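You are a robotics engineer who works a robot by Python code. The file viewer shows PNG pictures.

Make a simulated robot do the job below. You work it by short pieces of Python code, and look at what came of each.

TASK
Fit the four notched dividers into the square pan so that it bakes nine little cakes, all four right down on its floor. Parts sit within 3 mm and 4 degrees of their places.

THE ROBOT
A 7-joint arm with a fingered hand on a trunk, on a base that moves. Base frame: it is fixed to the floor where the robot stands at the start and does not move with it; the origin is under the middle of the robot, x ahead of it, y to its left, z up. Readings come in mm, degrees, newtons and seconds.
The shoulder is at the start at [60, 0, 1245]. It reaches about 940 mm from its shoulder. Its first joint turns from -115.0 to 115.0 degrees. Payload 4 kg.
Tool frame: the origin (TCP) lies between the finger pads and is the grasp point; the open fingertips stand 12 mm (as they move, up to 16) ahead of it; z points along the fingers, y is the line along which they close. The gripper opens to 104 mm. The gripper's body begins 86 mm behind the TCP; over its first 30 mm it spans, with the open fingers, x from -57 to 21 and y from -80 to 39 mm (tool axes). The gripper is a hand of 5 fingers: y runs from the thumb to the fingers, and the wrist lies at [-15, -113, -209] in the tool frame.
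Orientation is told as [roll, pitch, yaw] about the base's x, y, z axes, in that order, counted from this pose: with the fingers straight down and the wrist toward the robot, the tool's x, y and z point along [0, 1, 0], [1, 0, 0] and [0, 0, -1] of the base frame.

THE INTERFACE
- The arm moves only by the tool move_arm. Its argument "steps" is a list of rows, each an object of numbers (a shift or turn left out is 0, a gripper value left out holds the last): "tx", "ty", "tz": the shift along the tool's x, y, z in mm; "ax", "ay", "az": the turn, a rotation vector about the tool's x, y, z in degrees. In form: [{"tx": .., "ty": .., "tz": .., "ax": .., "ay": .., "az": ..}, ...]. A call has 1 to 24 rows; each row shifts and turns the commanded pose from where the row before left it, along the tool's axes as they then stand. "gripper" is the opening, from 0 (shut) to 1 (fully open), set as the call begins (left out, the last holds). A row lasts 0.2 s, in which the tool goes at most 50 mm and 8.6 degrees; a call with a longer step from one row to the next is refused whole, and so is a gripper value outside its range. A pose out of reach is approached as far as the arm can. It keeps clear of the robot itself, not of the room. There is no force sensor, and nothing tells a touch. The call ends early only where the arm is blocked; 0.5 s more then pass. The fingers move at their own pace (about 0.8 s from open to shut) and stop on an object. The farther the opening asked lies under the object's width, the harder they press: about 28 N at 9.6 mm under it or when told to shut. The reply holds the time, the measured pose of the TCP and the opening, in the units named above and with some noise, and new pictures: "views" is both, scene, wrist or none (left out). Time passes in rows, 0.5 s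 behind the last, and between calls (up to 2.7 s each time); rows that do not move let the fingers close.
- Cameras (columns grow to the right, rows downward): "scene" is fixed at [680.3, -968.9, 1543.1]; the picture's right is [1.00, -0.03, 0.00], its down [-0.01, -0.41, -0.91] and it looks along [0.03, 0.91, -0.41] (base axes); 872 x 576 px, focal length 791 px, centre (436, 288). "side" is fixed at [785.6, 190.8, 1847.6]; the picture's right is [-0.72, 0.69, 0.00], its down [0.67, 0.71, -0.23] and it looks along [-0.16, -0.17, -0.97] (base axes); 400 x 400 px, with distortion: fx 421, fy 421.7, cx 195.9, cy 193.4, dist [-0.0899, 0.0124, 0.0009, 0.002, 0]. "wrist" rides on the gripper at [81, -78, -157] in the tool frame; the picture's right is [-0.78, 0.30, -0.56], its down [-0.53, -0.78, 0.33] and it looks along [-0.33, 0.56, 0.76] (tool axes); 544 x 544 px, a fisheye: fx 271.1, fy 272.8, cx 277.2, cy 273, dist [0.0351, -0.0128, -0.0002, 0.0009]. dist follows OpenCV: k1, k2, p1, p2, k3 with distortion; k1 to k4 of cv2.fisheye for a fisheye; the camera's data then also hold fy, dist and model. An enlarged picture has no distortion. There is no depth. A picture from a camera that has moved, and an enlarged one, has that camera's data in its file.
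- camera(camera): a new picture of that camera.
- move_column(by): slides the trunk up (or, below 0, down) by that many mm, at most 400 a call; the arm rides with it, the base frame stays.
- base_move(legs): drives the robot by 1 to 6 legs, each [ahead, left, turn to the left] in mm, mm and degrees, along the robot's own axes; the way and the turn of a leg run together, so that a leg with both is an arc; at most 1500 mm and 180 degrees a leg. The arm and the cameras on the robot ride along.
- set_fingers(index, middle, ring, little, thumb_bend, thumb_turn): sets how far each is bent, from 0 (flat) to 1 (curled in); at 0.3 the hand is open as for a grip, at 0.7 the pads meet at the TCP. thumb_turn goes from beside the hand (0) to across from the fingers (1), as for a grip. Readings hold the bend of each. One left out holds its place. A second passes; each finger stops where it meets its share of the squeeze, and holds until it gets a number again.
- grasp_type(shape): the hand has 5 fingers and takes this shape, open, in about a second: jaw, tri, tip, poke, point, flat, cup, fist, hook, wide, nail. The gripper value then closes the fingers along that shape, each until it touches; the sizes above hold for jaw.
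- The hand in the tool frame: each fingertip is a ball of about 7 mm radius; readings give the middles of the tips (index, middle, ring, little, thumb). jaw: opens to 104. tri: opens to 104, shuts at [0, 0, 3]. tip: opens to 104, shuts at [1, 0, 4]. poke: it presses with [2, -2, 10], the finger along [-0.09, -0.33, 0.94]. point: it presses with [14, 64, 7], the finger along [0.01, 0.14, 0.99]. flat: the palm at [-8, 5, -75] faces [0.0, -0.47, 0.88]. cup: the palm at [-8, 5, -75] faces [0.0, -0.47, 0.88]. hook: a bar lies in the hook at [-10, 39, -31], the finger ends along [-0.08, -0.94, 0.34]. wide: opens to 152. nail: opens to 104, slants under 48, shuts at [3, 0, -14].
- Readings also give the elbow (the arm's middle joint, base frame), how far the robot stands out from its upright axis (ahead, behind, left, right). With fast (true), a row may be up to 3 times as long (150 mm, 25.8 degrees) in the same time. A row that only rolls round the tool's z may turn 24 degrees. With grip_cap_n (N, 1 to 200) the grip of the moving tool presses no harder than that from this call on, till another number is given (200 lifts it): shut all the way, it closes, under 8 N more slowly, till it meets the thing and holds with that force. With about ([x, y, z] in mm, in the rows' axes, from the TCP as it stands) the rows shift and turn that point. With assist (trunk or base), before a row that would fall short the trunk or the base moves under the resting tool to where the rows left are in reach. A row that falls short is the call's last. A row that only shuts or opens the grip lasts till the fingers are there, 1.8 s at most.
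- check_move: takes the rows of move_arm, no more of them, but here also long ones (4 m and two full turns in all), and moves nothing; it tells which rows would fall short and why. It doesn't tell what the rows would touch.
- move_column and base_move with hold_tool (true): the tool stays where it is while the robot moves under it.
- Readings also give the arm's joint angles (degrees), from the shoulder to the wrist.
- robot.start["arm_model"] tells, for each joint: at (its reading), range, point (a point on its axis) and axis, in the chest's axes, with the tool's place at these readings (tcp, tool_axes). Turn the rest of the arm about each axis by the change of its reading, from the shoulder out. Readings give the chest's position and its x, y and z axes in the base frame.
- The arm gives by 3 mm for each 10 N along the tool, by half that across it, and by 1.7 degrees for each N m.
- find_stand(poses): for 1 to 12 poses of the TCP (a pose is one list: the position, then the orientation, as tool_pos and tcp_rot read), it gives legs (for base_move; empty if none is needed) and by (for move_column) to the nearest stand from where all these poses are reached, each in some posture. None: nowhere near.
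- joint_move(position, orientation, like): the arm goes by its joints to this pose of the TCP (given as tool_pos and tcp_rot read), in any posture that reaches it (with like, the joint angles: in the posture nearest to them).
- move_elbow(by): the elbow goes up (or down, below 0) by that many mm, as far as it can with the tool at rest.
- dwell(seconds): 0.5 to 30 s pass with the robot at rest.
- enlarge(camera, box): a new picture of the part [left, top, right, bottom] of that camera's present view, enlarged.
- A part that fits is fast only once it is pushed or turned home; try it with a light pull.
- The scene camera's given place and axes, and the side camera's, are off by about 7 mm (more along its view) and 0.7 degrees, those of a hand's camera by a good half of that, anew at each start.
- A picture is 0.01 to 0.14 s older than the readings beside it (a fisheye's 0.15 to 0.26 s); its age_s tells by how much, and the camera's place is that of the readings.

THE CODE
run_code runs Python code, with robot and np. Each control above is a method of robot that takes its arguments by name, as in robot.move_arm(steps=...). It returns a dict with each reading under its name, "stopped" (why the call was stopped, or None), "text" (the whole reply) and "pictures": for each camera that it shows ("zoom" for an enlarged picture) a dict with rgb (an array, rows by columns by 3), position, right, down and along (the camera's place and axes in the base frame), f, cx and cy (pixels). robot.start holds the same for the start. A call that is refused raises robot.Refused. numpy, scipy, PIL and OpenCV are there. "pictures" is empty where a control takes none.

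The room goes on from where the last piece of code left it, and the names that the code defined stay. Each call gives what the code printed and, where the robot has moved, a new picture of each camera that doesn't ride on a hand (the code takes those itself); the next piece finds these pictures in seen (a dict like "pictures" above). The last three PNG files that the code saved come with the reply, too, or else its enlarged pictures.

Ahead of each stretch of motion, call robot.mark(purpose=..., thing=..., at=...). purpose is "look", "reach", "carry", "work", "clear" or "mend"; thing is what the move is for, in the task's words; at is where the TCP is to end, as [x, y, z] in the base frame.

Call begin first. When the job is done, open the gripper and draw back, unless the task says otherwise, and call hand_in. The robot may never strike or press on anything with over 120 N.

Request:
begin()

```text
The code runs in /workdir/runs/start0.
clock: 0.0
tool_pos: [477.7, -59.9, 1129.9]
tcp_rot: [0.0, 0.2, 0.0]
width: 103.6
shape: jaw
bend: [0.3, 0.3, 0.3, 0.3, 0.3, 0.97]
fingertips: [[6.6, 57.4, 2.2], [-11.0, 59.1, 5.1], [-27.3, 59.0, 0.4], [-43.1, 57.7, -18.7], [0.1, -58.6, 2.4]]
joint angles: [12.6, 10.7, -1.4, 124.6, 45.4, 12.1, -55.8]
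elbow: [121.8, -16.2, 1588.2]
trunk travel left (down, up): [-825.0, 165.0]
robot x, y, heading: [-1.4, -6.9, 0.2]
stands out: [553.0, 276.0, 276.0, 276.0]
chest position: [1.1, -0.1, 1244.6]
chest axes: [[1.0, 0.0, -0.0009], [0.0, 1.0, -0.0004], [0.0009, 0.0004, 1.0]]
at 0 s; pictures: scene, side
```

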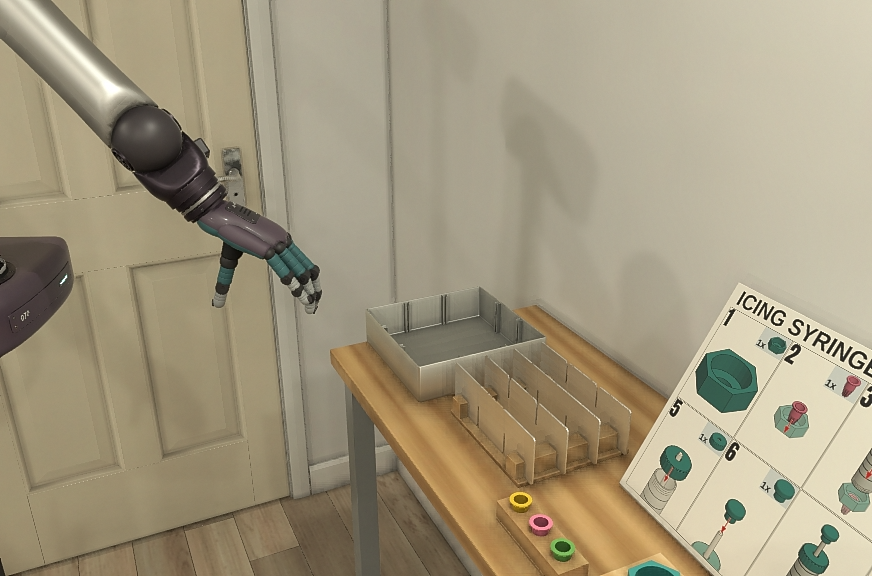

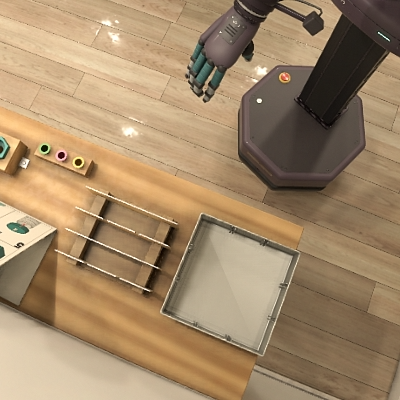

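```python
import json
print(robot.start.keys())
for k,v in robot.start.items():
    if k not in('pictures','text'): print(k,v)
for k,v in robot.start['pictures'].items():
    print(k,{a:b for a,b in v.items() if a!='rgb'})
from PIL import Image
z1=robot.enlarge(camera='scene',box=[350,270,650,500])
z2=robot.enlarge(camera='side',box=[40,160,200,320])
z3=robot.enlarge(camera='side',box=[150,200,310,360])
for z in (z1,z2,z3):
    print(z['text']); v=z['pictures']['zoom']; print({a:b for a,b in v.items() if a!='rgb'}, v['rgb'].shape)
```

```text
dict_keys(['stopped', 'text', 'clock', 'tool_pos', 'tcp_rot', 'width', 'shape', 'bend', 'fingertips', 'joint angles', 'elbow', 'trunk travel left (down, up)', 'robot x, y, heading', 'stands out', 'chest position', 'chest axes', 'pictures', 'arm_model'])
stopped None
clock 0.0
tool_pos [477.7, -59.9, 1129.9]
tcp_rot [0.0, 0.2, 0.0]
width 103.6
shape jaw
bend [0.3, 0.3, 0.3, 0.3, 0.3, 0.97]
fingertips [[6.6, 57.4, 2.2], [-11.0, 59.1, 5.1], [-27.3, 59.0, 0.4], [-43.1, 57.7, -18.7], [0.1, -58.6, 2.4]]
joint angles [12.6, 10.7, -1.4, 124.6, 45.4, 12.1, -55.8]
elbow [121.8, -16.2, 1588.2]
trunk travel left (down, up) [-825.0, 165.0]
robot x, y, heading [-1.4, -6.9, 0.2]
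stands out [553.0, 276.0, 276.0, 276.0]
chest position [1.1, -0.1, 1244.6]
chest axes [[1.0, 0.0, -0.0009], [0.0, 1.0, -0.0004], [0.0009, 0.0004, 1.0]]
arm_model {'at': [12.57, 10.71, -1.42, 124.56, 45.4, 12.06, -55.84], 'range': [[-112.0, 112.0], [-18.0, 155.0], [-147.0, 147.0], [2.0, 152.0], [-164.0, 164.0], [-115.0, 115.0], [-172.0, 172.0]], 'point': [[58.9, -0.5, -99.8], [58.8, -0.5, 0.2], [77.8, -4.8, 103.4], [122.0, -14.8, 344.1], [198.5, -34.2, 264.6], [361.0, -75.3, 95.7], [403.2, -75.3, 39.8]], 'axis': [[0.0009, 0.0004, -1.0], [0.2176, 0.976, 0.0006], [0.1805, -0.0409, 0.9827], [0.2413, 0.9704, -0.004], [0.6829, -0.1727, -0.7098], [0.6604, 0.5613, 0.4988], [0.6025, 0.0002, -0.7981]], 'slides': [False, False, False, False, False, False, False], 'tcp': [474.7, -60.2, -113.4], 'tool_axes': [[0.0001, 1.0, 0.0004], [1.0, -0.0001, 0.0009], [0.0009, 0.0004, -1.0]]}
scene {'position': array([ 680.3, -968.9, 1543.1]), 'right': array([ 0.9996, -0.0297,  0.    ]), 'down': array([-0.0121, -0.4067, -0.9135]), 'along': array([ 0.0272,  0.9131, -0.4069]), 'f': 791.3, 'cx': 436.0, 'cy': 288.0, 'age_s': 0.065}
wrist {'position': array([ 400.6,   21.9, 1286.8]), 'right': array([ 0.2969, -0.7759,  0.5566]), 'down': array([-0.777 , -0.5352, -0.3315]), 'along': array([ 0.5551, -0.334 , -0.7618]), 'f': 271.1, 'cx': 277.2, 'cy': 273.0, 'fy': 272.8, 'dist': array([ 0.0351, -0.0128, -0.0002,  0.0009]), 'model': 'fisheye', 'age_s': 0.22}
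side {'position': array([ 785.6,  190.8, 1847.6]), 'right': array([-0.7248,  0.689 ,  0.    ]), 'down': array([ 0.6708,  0.7056, -0.2282]), 'along': array([-0.1572, -0.1654, -0.9736]), 'f': 421.0, 'cx': 195.9, 'cy': 193.4, 'fy': 421.7, 'dist': array([-0.0899,  0.0124,  0.0009,  0.002 ,  0.    ]), 'model': 'radial', 'age_s': 0.077}
2.50 times; it has an f, cx and cy of its own
{'position': array([ 680.3, -968.9, 1543.1]), 'right': array([ 0.9996, -0.0297,  0.    ]), 'down': array([-0.0121, -0.4067, -0.9135]), 'along': array([ 0.0272,  0.9131, -0.4069]), 'f': 1981.6, 'cx': 275.7, 'cy': 45.1, 'age_s': 0.065} (576, 872, 3)
2.44 times; it has an f, cx and cy of its own
{'position': array([ 785.6,  190.8, 1847.6]), 'right': array([-0.7248,  0.689 ,  0.    ]), 'down': array([ 0.6708,  0.7056, -0.2282]), 'along': array([-0.1572, -0.1654, -0.9736]), 'f': 1029.2, 'cx': 389.8, 'cy': 83.6, 'age_s': 0.077} (400, 400, 3)
2.46 times; it has an f, cx and cy of its own
{'position': array([ 785.6,  190.8, 1847.6]), 'right': array([-0.7248,  0.689 ,  0.    ]), 'down': array([ 0.6708,  0.7056, -0.2282]), 'along': array([-0.1572, -0.1654, -0.9736]), 'f': 1034.2, 'cx': 114.7, 'cy': -16.2, 'age_s': 0.077} (400, 400, 3)
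at 0 s; pictures: 002_zoom.png, 003_zoom.png, 004_zoom.png
```

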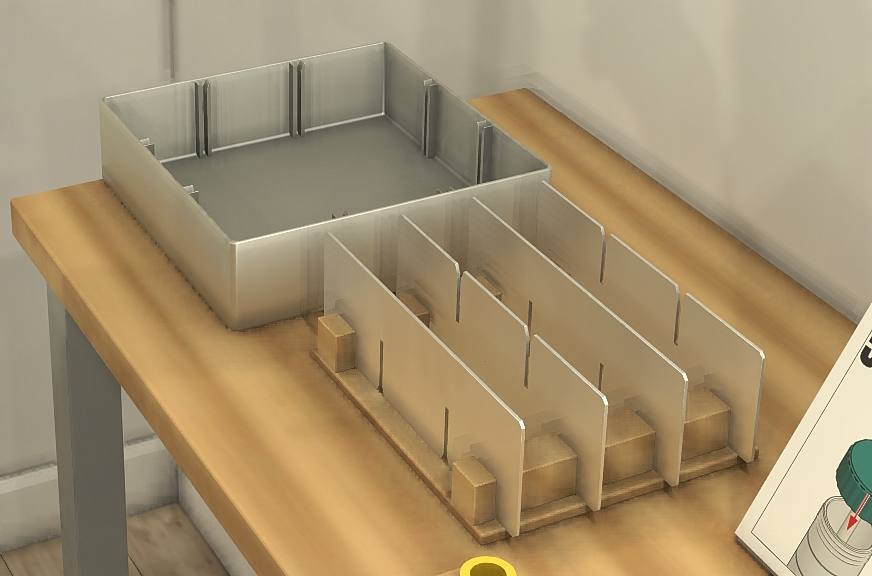

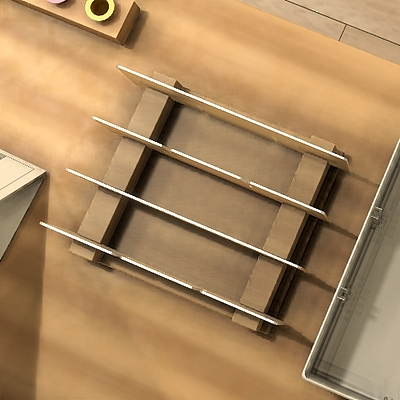

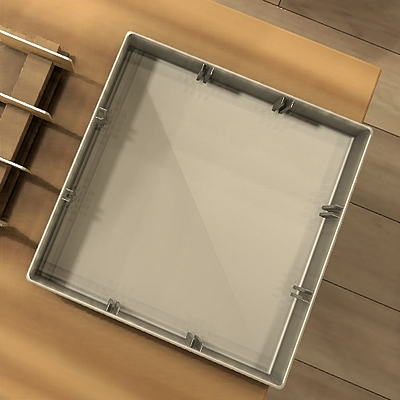

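```python
import cv2
P={}
def zoom(cam,box,name=None,scale=1):
    z=robot.enlarge(camera=cam,box=box)['pictures']['zoom']
    if name:
        P[name]=z
        im=Image.fromarray(z['rgb'])
        if scale!=1: im=im.resize((int(im.width*scale),int(im.height*scale)),Image.LANCZOS)
        im.save(name+'.png')
    return z
zoom('scene',[360,280,505,376],'s1')
zoom('scene',[410,300,555,396],'s2')
zoom('scene',[480,390,640,496],'s3')
for n in('s1','s2','s3'): print({a:b for a,b in P[n].items() if a!='rgb'})
```

```text
{'position': array([ 680.3, -968.9, 1543.1]), 'right': array([ 0.9996, -0.0297,  0.    ]), 'down': array([-0.0121, -0.4067, -0.9135]), 'along': array([ 0.0272,  0.9131, -0.4069]), 'f': 4747.6, 'cx': 457.0, 'cy': 48.0, 'age_s': 0.065}
{'position': array([ 680.3, -968.9, 1543.1]), 'right': array([ 0.9996, -0.0297,  0.    ]), 'down': array([-0.0121, -0.4067, -0.9135]), 'along': array([ 0.0272,  0.9131, -0.4069]), 'f': 4747.6, 'cx': 157.0, 'cy': -72.0, 'age_s': 0.065}
{'position': array([ 680.3, -968.9, 1543.1]), 'right': array([ 0.9996, -0.0297,  0.    ]), 'down': array([-0.0121, -0.4067, -0.9135]), 'along': array([ 0.0272,  0.9131, -0.4069]), 'f': 4299.8, 'cx': -237.8, 'cy': -554.3, 'age_s': 0.065}
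at 0 s; pictures: s1.png, s2.png, s3.png
```

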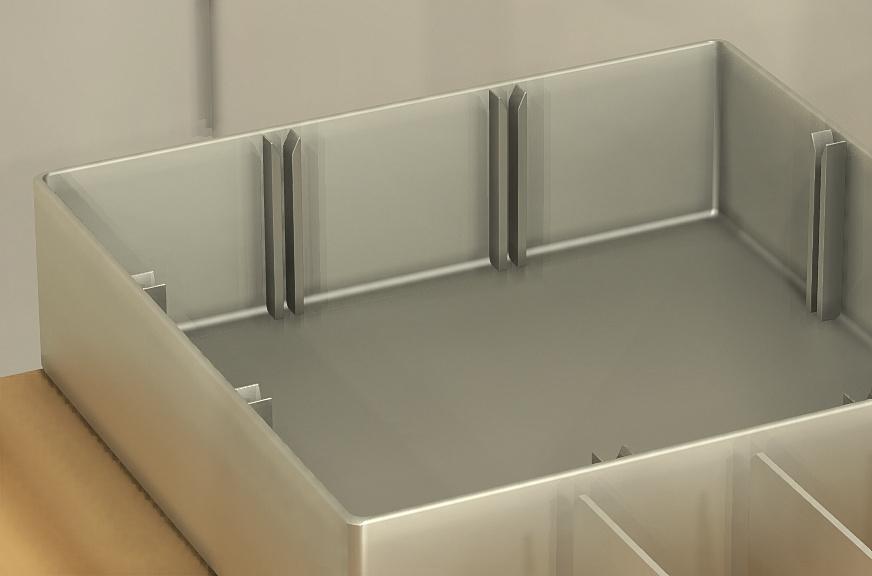

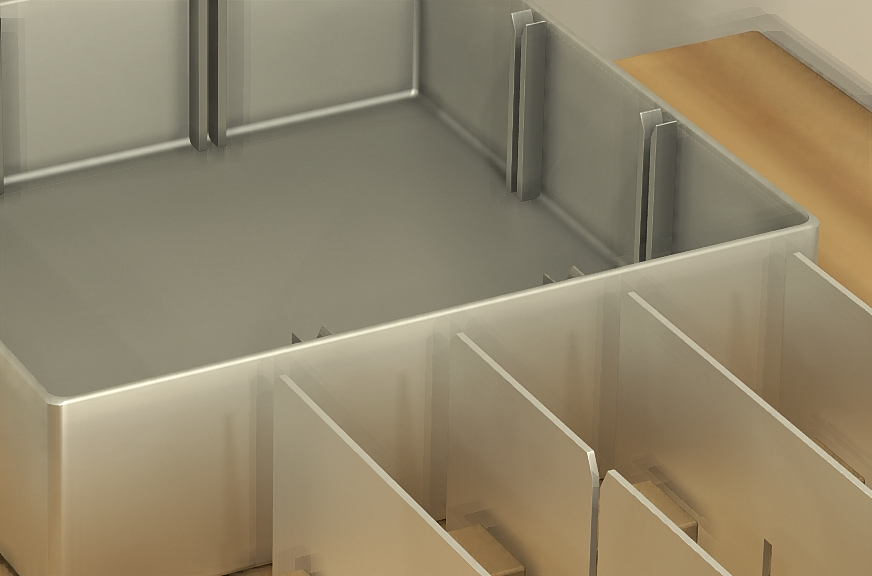

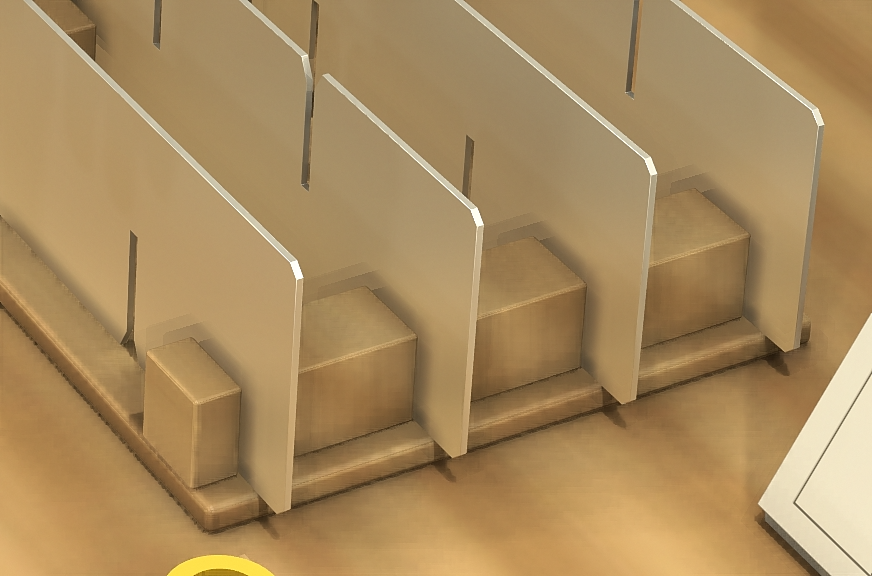

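```python
w=robot.camera(camera='wrist')['pictures']['wrist']
P['w0']=w
Image.fromarray(w['rgb']).resize((1088,1088),Image.LANCZOS).save('w0.png')
print({a:b for a,b in w.items() if a!='rgb'})
```

```text
{'position': array([ 400.6,   21.9, 1286.8]), 'right': array([ 0.2969, -0.7759,  0.5566]), 'down': array([-0.777 , -0.5352, -0.3315]), 'along': array([ 0.5551, -0.334 , -0.7618]), 'f': 271.1, 'cx': 277.2, 'cy': 273.0, 'fy': 272.8, 'dist': array([ 0.0351, -0.0128, -0.0002,  0.0009]), 'model': 'fisheye', 'age_s': 0.22}
at 0 s; pictures: w0.png
```

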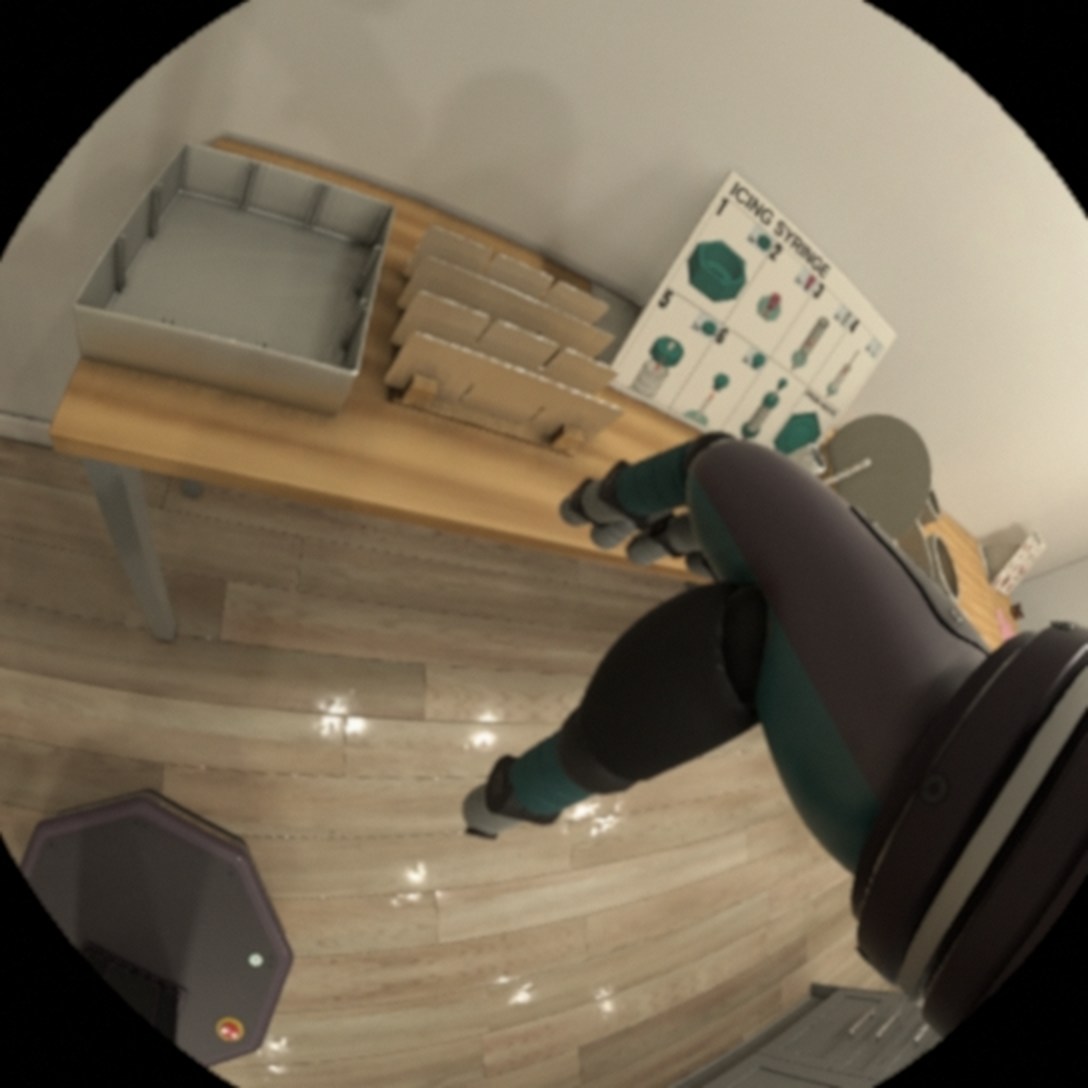

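```python
zoom('side',[155,205,305,360],'d_pan',2.5)
zoom('side',[50,175,185,305],'d_rack',2.5)
zoom('side',[170,10,270,110],'d_hand',2.5)
for n in('d_pan','d_rack','d_hand'): print({a:b for a,b in P[n].items() if a!='rgb'})
```

```text
{'position': array([ 785.6,  190.8, 1847.6]), 'right': array([-0.7248,  0.689 ,  0.    ]), 'down': array([ 0.6708,  0.7056, -0.2282]), 'along': array([-0.1572, -0.1654, -0.9736]), 'f': 1067.4, 'cx': 112.0, 'cy': -29.4, 'age_s': 0.077}
{'position': array([ 785.6,  190.8, 1847.6]), 'right': array([-0.7248,  0.689 ,  0.    ]), 'down': array([ 0.6708,  0.7056, -0.2282]), 'along': array([-0.1572, -0.1654, -0.9736]), 'f': 1221.9, 'cx': 431.6, 'cy': 62.3, 'age_s': 0.077}
{'position': array([ 785.6,  190.8, 1847.6]), 'right': array([-0.7248,  0.689 ,  0.    ]), 'down': array([ 0.6708,  0.7056, -0.2282]), 'along': array([-0.1572, -0.1654, -0.9736]), 'f': 1630.6, 'cx': 105.4, 'cy': 723.7, 'age_s': 0.077}
at 0 s; pictures: d_pan.png, d_rack.png, d_hand.png
```

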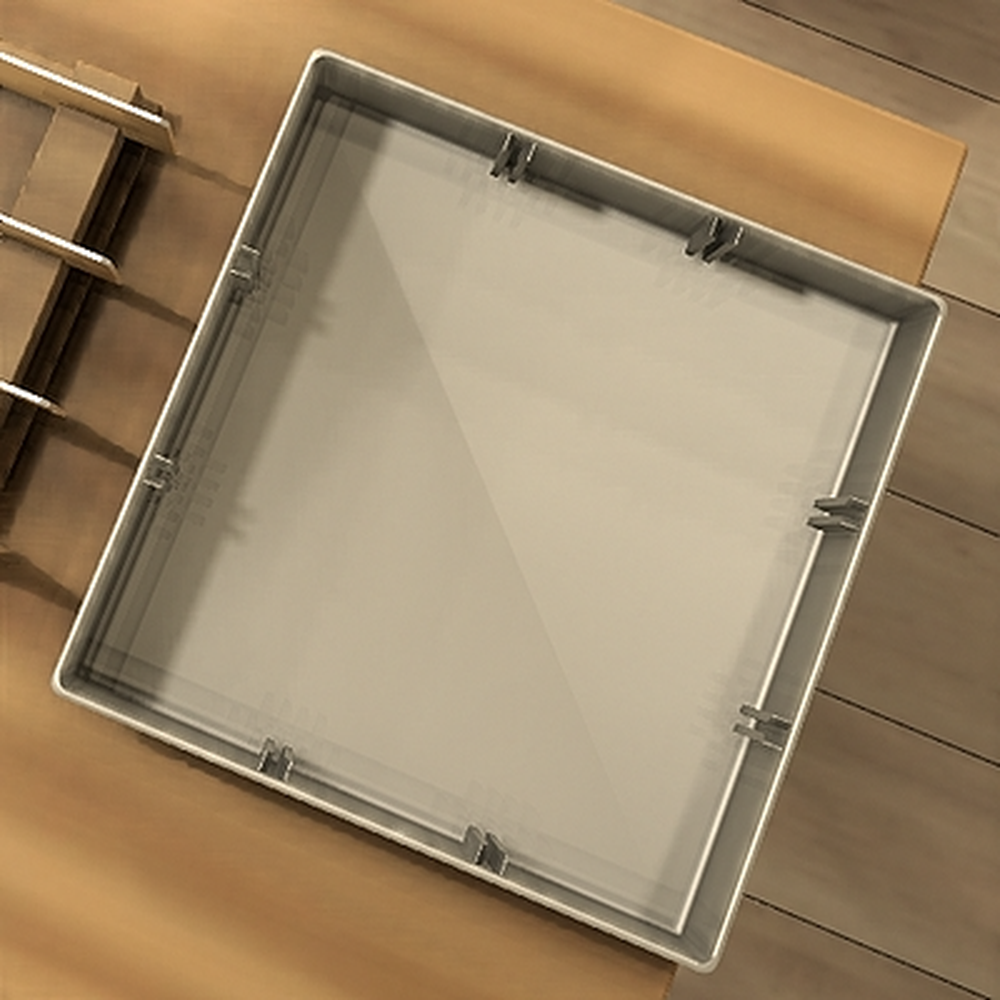

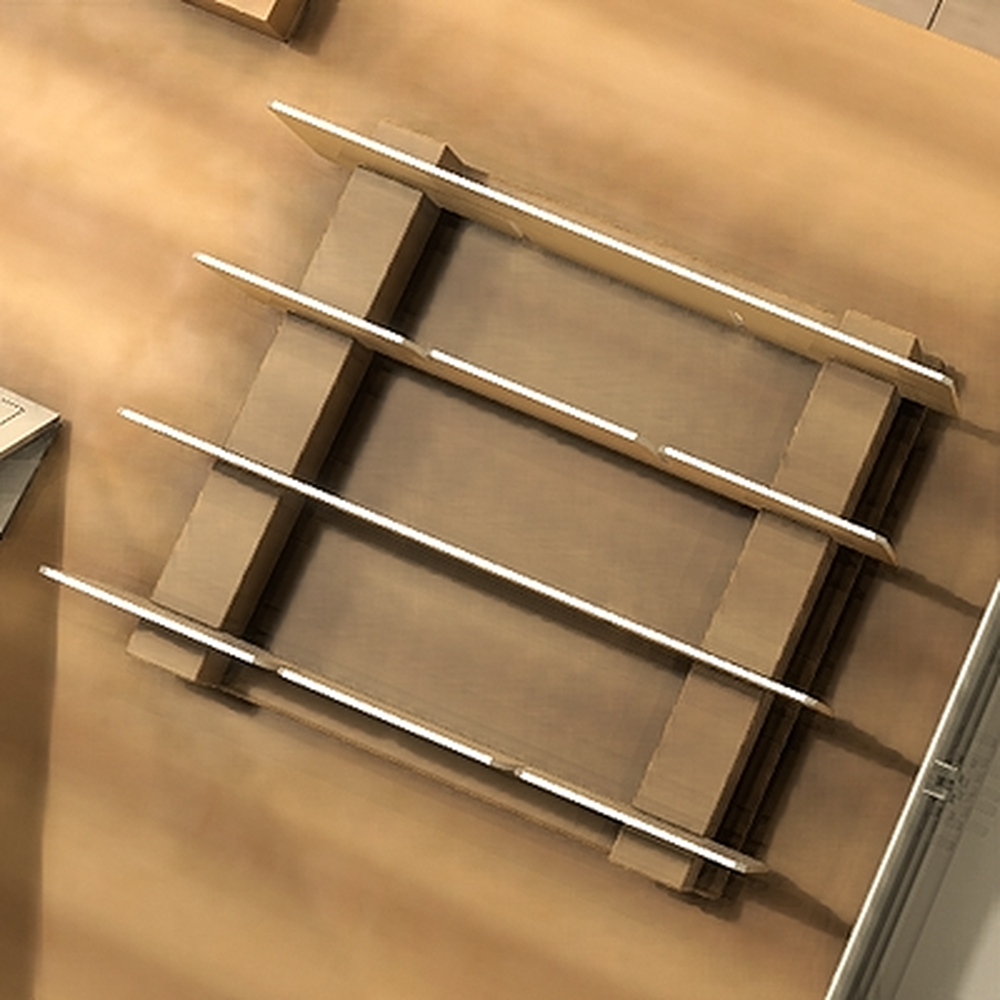

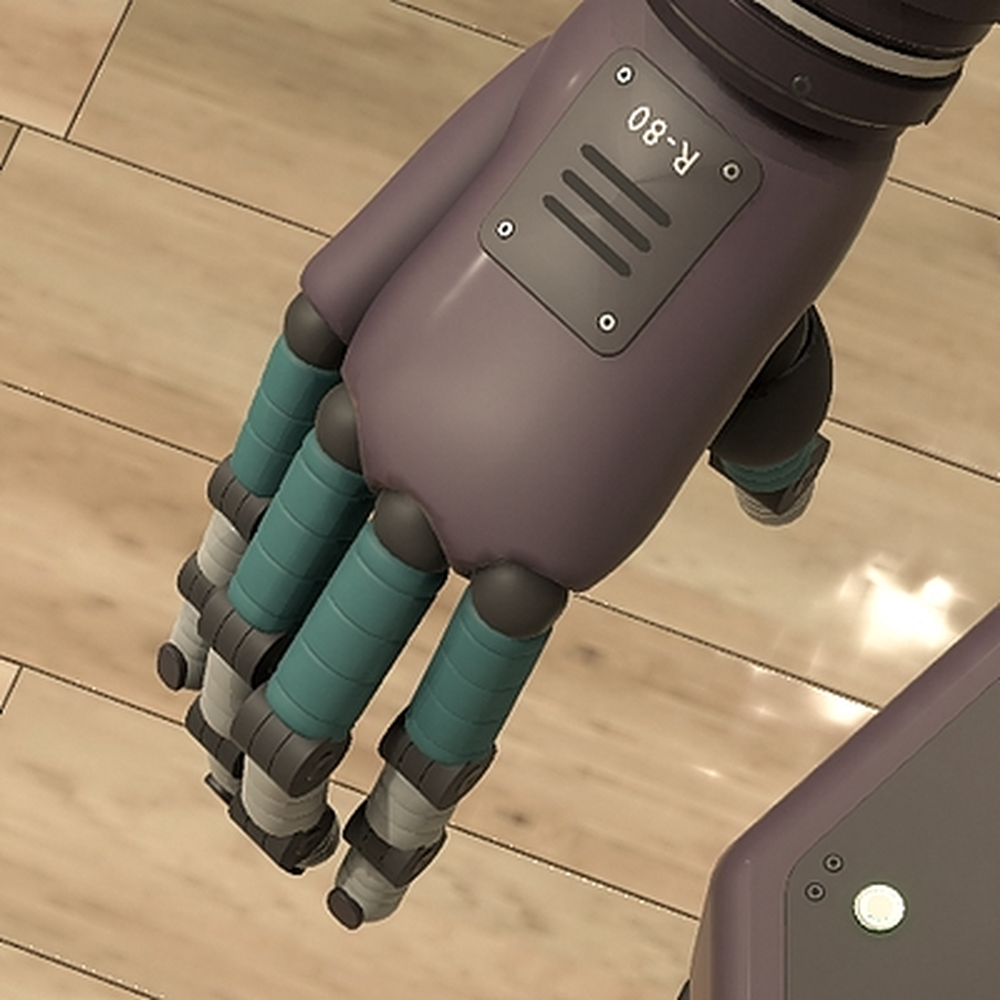

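```python
zoom('wrist',[30,60,210,220],'w_pan',2)
zoom('wrist',[180,100,330,240],'w_rack',2)
zoom('scene',[190,225,335,321],'s_hand',1)
for n in('w_pan','w_rack','s_hand'): print({a:b for a,b in P[n].items() if a!='rgb'})
```

```text
{'position': array([ 400.6,   21.9, 1286.8]), 'right': array([ 0.2969, -0.7759,  0.5566]), 'down': array([-0.777 , -0.5352, -0.3315]), 'along': array([ 0.5551, -0.334 , -0.7618]), 'f': 279.8, 'cx': 599.9, 'cy': 599.9, 'age_s': 0.22}
{'position': array([ 400.6,   21.9, 1286.8]), 'right': array([ 0.2969, -0.7759,  0.5566]), 'down': array([-0.777 , -0.5352, -0.3315]), 'along': array([ 0.5551, -0.334 , -0.7618]), 'f': 830.4, 'cx': 356.7, 'cy': 637.9, 'age_s': 0.22}
{'position': array([ 680.3, -968.9, 1543.1]), 'right': array([ 0.9996, -0.0297,  0.    ]), 'down': array([-0.0121, -0.4067, -0.9135]), 'along': array([ 0.0272,  0.9131, -0.4069]), 'f': 4747.6, 'cx': 1477.0, 'cy': 378.0, 'age_s': 0.065}
at 0 s; pictures: w_pan.png, w_rack.png, s_hand.png
```

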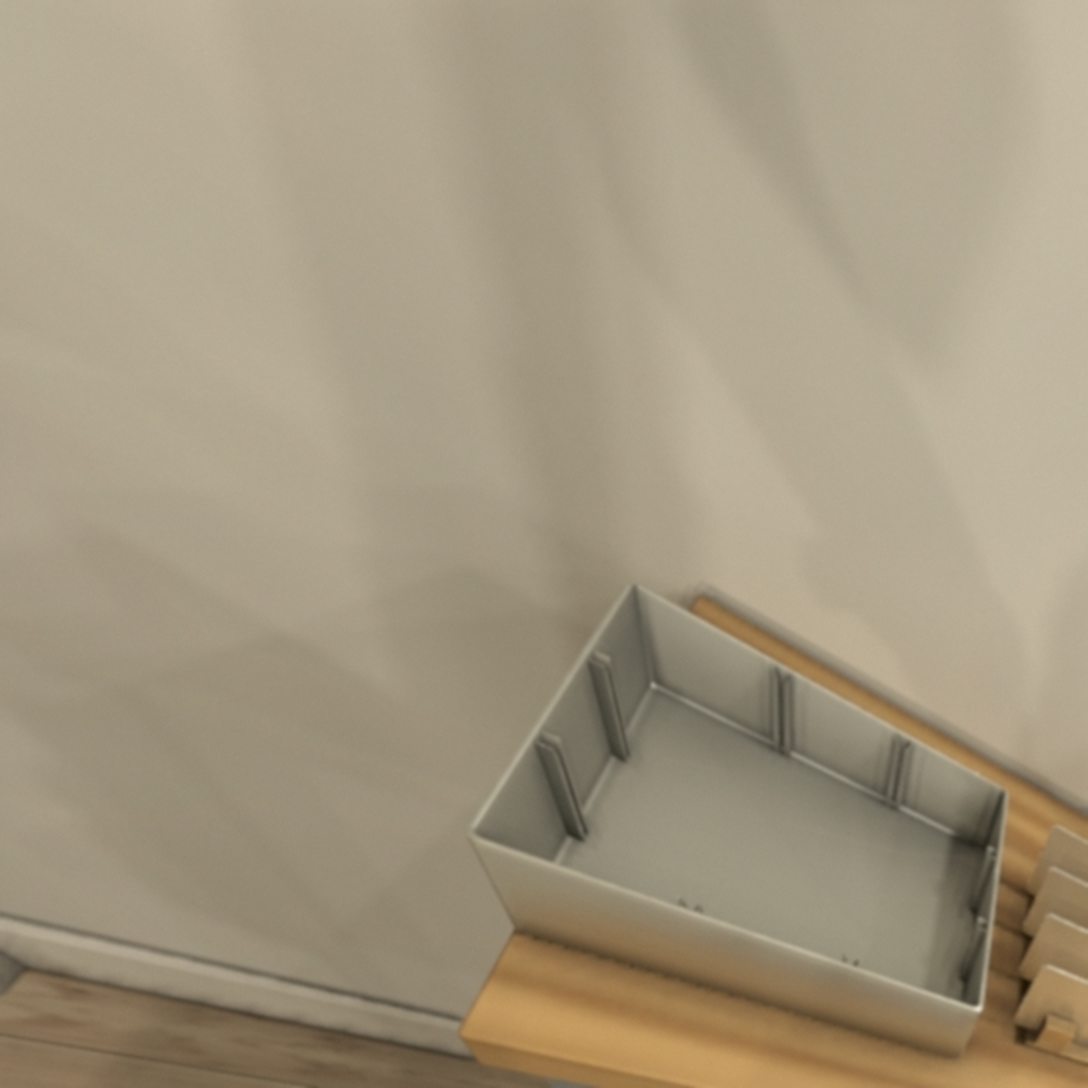

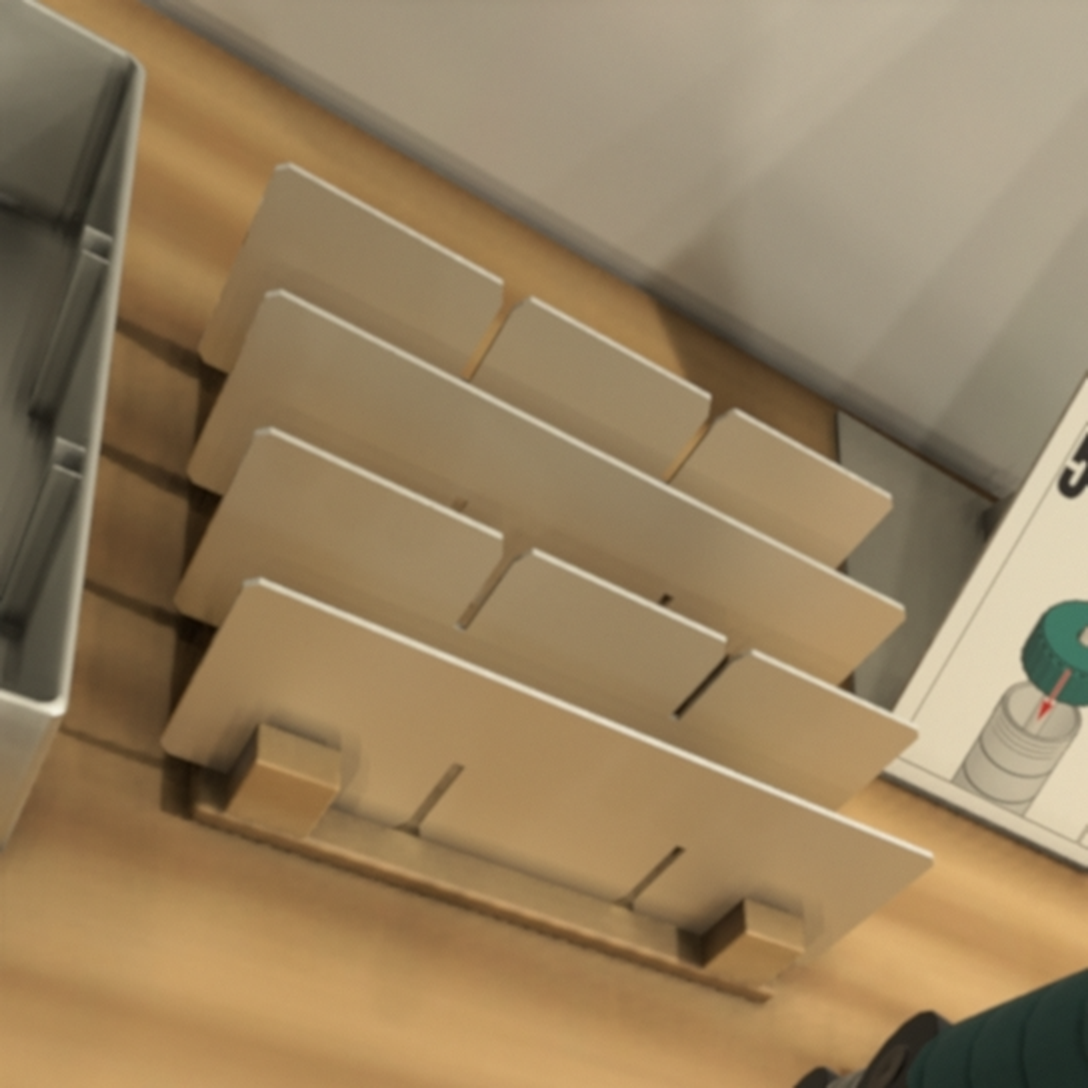

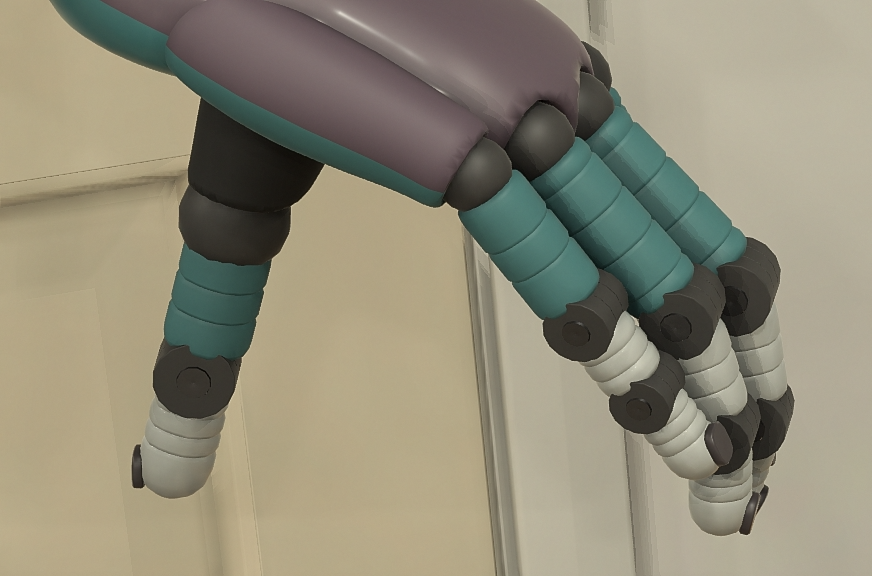

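```python
from scipy.spatial.transform import Rotation as Rot
from scipy.optimize import least_squares
np.set_printoptions(precision=2,suppress=True,linewidth=160)
def camR(c):
    R=np.array([c['right'],c['down'],c['along']],float)
    U,S,Vt=np.linalg.svd(R); return U@Vt
def ray(c,uv,s=1):
    u=(uv[0]+0.5)/s-0.5; v=(uv[1]+0.5)/s-0.5
    d=np.array([(u-c['cx'])/c['f'],(v-c['cy'])/c['f'],1])
    d=camR(c).T@d
    return np.array(c['position'],float),d/np.linalg.norm(d)
def tri(rays):
    A=np.zeros((3,3));b=np.zeros(3)
    for o,d in rays:
        M=np.eye(3)-np.outer(d,d);A+=M;b+=M@o
    X=np.linalg.solve(A,b)
    return X,[np.linalg.norm(np.cross(X-o,d)) for o,d in rays]
obs={'A':[('s1',(355,521),1),('d_pan',(318,52),2.5),('w_pan',(980,1010),2)],
'B':[('s1',(40,177),1),('d_pan',(945,300),2.5),('w_pan',(472,834),2)],
'C':[('s1',(720,40),1),('d_pan',(708,970),2.5),('w_pan',(636,585),2)],
'D':[('s2',(815,220),1),('d_pan',(55,688),2.5),('w_pan',(1006,792),2)],
'd1-':[('s3',(294,262),1),('d_rack',(277,106),2.5),('w_rack',(931,854),2)],
'd2-':[('s3',(475,208),1),('d_rack',(200,258),2.5),('w_rack',(915,731),2)],
'd3-':[('s3',(649,158),1),('d_rack',(126,413),2.5),('w_rack',(902,607),2)],
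'd4-':[('s3',(816,110),1),('d_rack',(48,571),2.5),('w_rack',(890,495),2)],
'd1+':[('s2',(284,376),1),('d_rack',(944,379),2.5),('w_rack',(260,581),2)],
'd2+':[('s2',(461,334),1),('d_rack',(877,538),2.5),('w_rack',(272,430),2)],
'd3+':[('s2',(632,293),1),('d_rack',(808,700),2.5),('w_rack',(281,292),2)],
'd4+':[('s2',(798,254),1),('d_rack',(738,864),2.5),('w_rack',(290,166),2)],
}
for k,o in obs.items():
    rs=[ray(P[n],uv,s) for n,uv,s in o]
    print(k,*tri(rs[:2]),'|',tri(rs)[0],np.array(tri(rs)[1]),'|',tri(rs[1:])[0],tri([rs[0],rs[2]])[0])
```

```text
A [673.63  77.86 948.33] [np.float64(12.179287843431998), np.float64(12.179287843432114)] | [673.76  79.54 948.38] [12.22 12.28  2.16] | [663.38  79.81 961.79] [683.92  84.3  940.45]
B [582.24 283.26 949.3 ] [np.float64(14.166074647317231), np.float64(14.166074647316997)] | [581.05 287.19 949.93] [15.79 13.25  5.98] | [571.9  282.29 965.28] [592.68 311.66 930.46]
C [789.06 376.5  946.23] [np.float64(12.970430444543306), np.float64(12.97043044454327)] | [788.66 379.11 948.78] [14.12 12.59  5.84] | [776.73 374.15 961.76] [804.64 399.38 936.33]
D [880.44 169.59 946.41] [np.float64(12.179900746619268), np.float64(12.179900746619076)] | [880.71 172.   948.11] [12.36 12.51  4.3 ] | [867.13 171.34 960.2 ] [894.64 179.92 941.15]
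d1- [ 817.11 -137.42  963.51] [np.float64(11.419315832805214), np.float64(11.419315832805328)] | [ 817.77 -137.06  965.36] [10.82 12.16  2.24] | [ 805.45 -130.9   977.38] [ 827.49 -138.58  962.57]
d2- [ 863.13 -117.85  963.76] [np.float64(11.148936711148785), np.float64(11.148936711148593)] | [ 863.56 -117.24  964.8 ] [10.75 11.62  1.6 ] | [ 851.23 -112.21  974.9 ] [ 873.33 -117.91  962.08]
d3- [908.69 -97.81 963.13] [np.float64(11.432399966527948), np.float64(11.432399966527687)] | [909.38 -96.56 965.06] [10.86 12.27  3.05] | [895.62 -91.19 976.57] [920.24 -96.5  962.17]
d4- [954.32 -78.17 962.74] [np.float64(11.40186458635255), np.float64(11.401864586352401)] | [955.03 -76.53 965.01] [10.84 12.37  3.74] | [940.42 -71.35 976.76] [966.53 -75.76 962.13]
d1+ [730.04  60.63 963.66] [np.float64(12.431624153698344), np.float64(12.43162415369805)] | [730.56  62.1  964.7 ] [12.23 12.82  2.56] | [718.87  63.17 977.92] [741.84  65.91 957.86]
d2+ [775.68  80.88 963.05] [np.float64(12.518599390480238), np.float64(12.518599390480183)] | [776.31  82.35 964.78] [12.29 13.02  3.12] | [763.83  83.21 977.89] [788.44  86.65 958.22]
d3+ [821.3  100.96 962.63] [np.float64(12.568201423924085), np.float64(12.568201423924439)] | [821.88 102.68 964.72] [12.41 13.11  3.68] | [808.63 103.3  977.61] [834.83 107.78 958.32]
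d4+ [866.74 120.79 962.15] [np.float64(12.87375963384741), np.float64(12.873759633847234)] | [867.26 122.69 964.61] [12.78 13.46  4.23] | [852.96 123.1  977.6 ] [881.25 128.61 958.32]
at 0 s; pictures: none, as the robot has not moved
```

```python
zoom('scene',[435,335,580,431],'s4')
zoom('scene',[520,330,665,426],'s5')
zoom('scene',[320,320,465,416],'s6')
```

```text
at 0 s; pictures: s4.png, s5.png, s6.png
```

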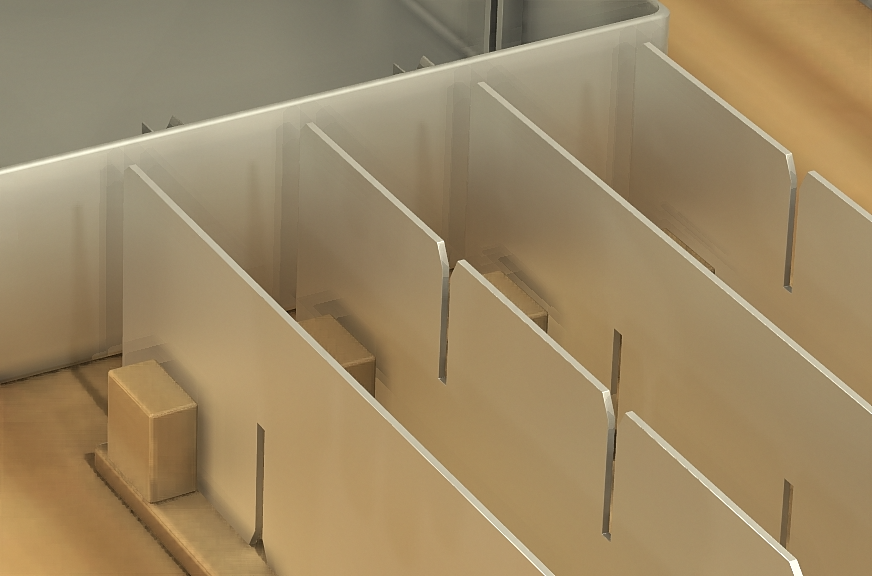

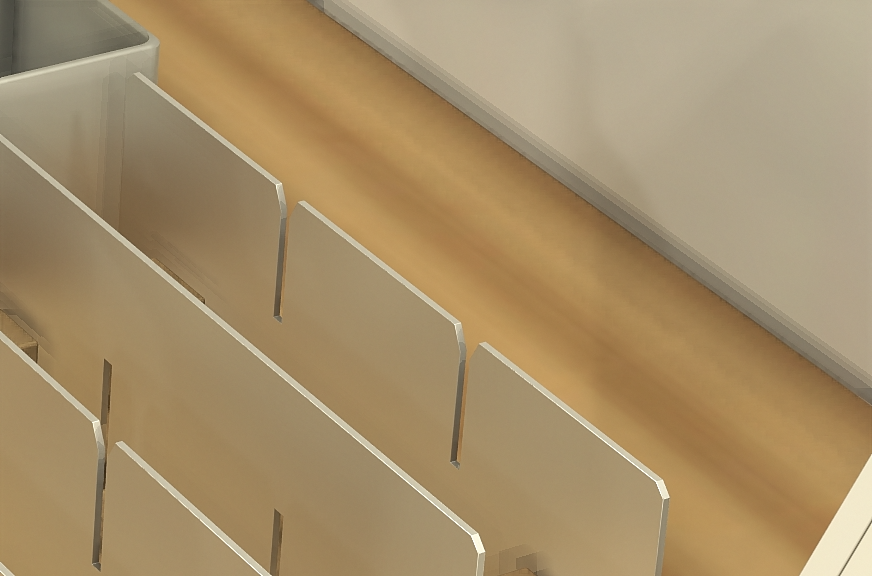

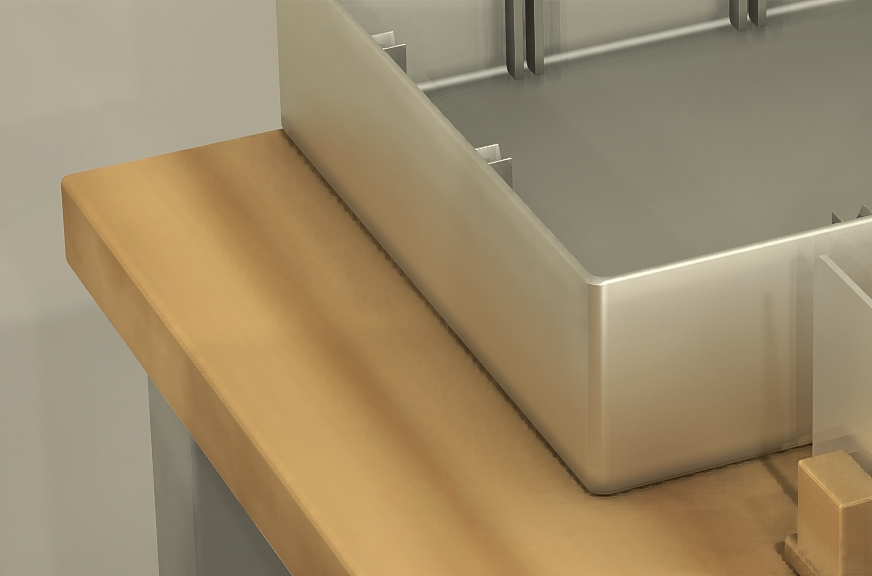

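```python
zoom('wrist',[265,205,365,305],'w_f',2)
zoom('wrist',[210,345,300,435],'w_t',2)
zoom('scene',[130,125,300,260],'s_h2',1)
```

```text
at 0 s; pictures: w_f.png, w_t.png, s_h2.png
```

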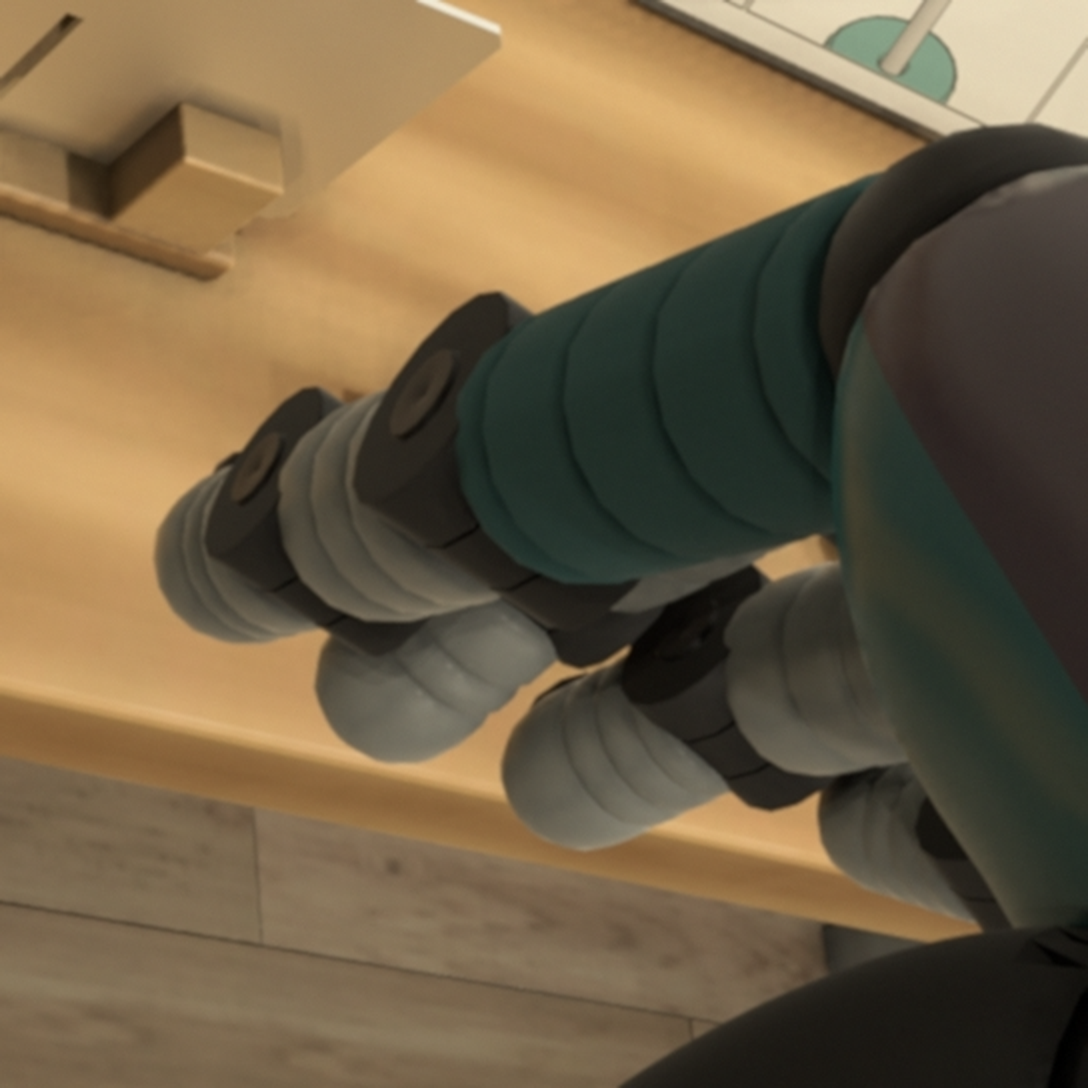

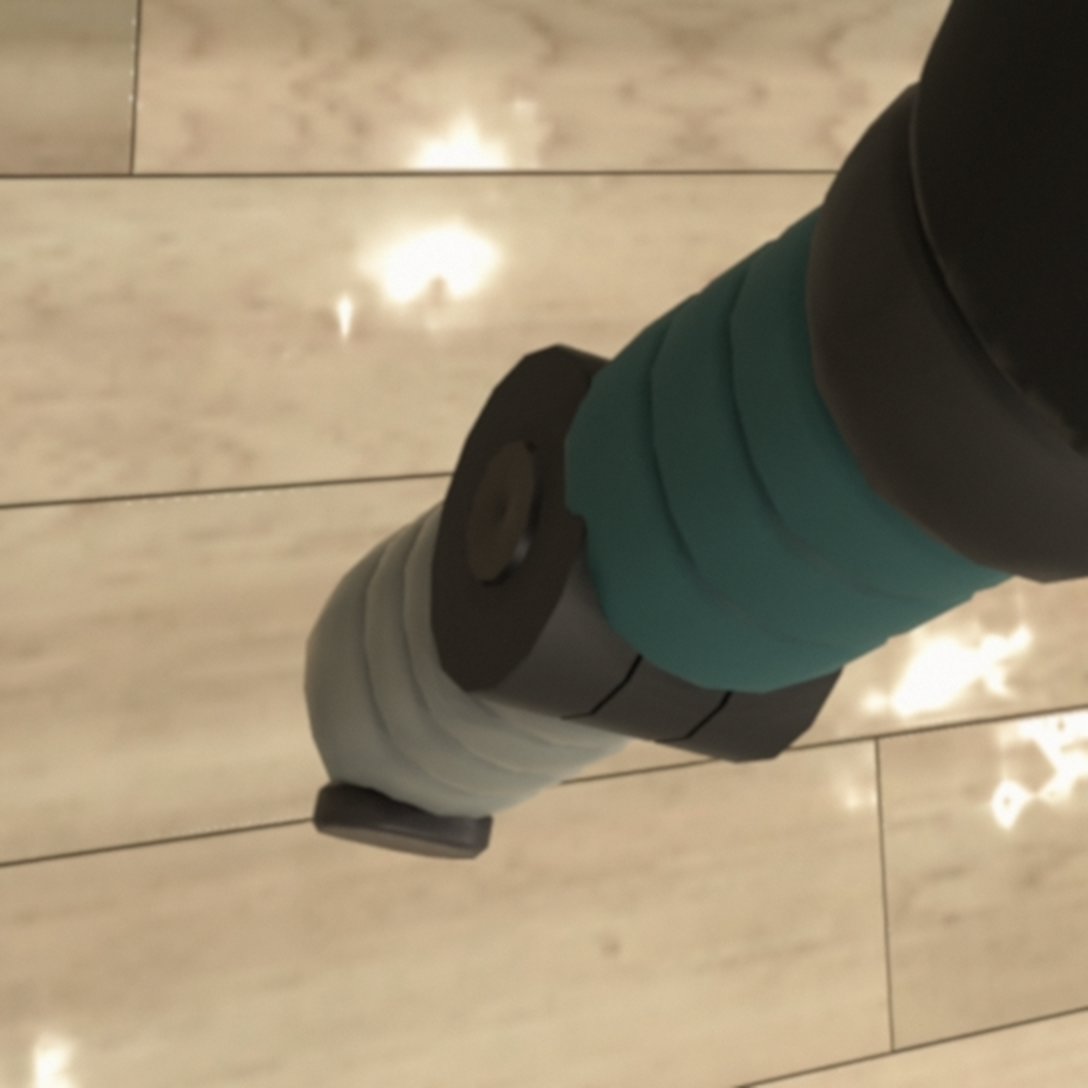

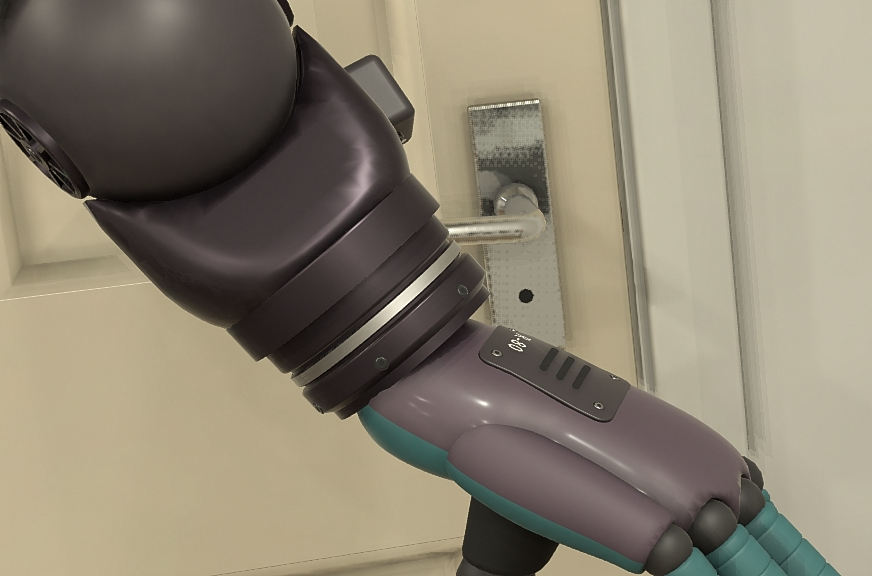

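```python
R0=np.array([[0,1,0],[1,0,0],[0,0,-1.]]).T
def toolR(rpy): return Rot.from_euler('xyz',rpy,degrees=True).as_matrix()@R0
def rpy_of(R): return Rot.from_matrix(R@R0.T).as_euler('xyz',degrees=True)
def rv(v): return Rot.from_rotvec(np.radians(v)).as_matrix()
def Rz(a): return rv([0,0,a])
st=robot.start
# check the wrist camera's nominal pose against readings
Rt=toolR(st['tcp_rot']); pw=P['w0']
print(Rt.T@(pw['position']-np.array(st['tool_pos'])), camR(pw)@Rt)
rr=[robot.camera(camera='wrist') for i in range(4)]
for r in rr: print(r.keys(), r['pictures']['wrist']['position'], r['pictures']['wrist']['along'], r.get('tool_pos'))
print(rr[0]['text'])
```

```text
[  81.8   -77.65 -156.63] [[-0.78  0.29 -0.56]
 [-0.54 -0.78  0.33]
 [-0.33  0.56  0.76]]
dict_keys(['stopped', 'text', 'taken', 'pictures']) [ 400.6   21.9 1286.8] [ 0.56 -0.33 -0.76] None
dict_keys(['stopped', 'text', 'taken', 'pictures']) [ 400.6   21.9 1286.8] [ 0.56 -0.33 -0.76] None
dict_keys(['stopped', 'text', 'taken', 'pictures']) [ 400.6   21.9 1286.8] [ 0.56 -0.33 -0.76] None
dict_keys(['stopped', 'text', 'taken', 'pictures']) [ 400.6   21.9 1286.8] [ 0.56 -0.33 -0.76] None
taken
at 0 s; pictures: none, as the robot has not moved
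```

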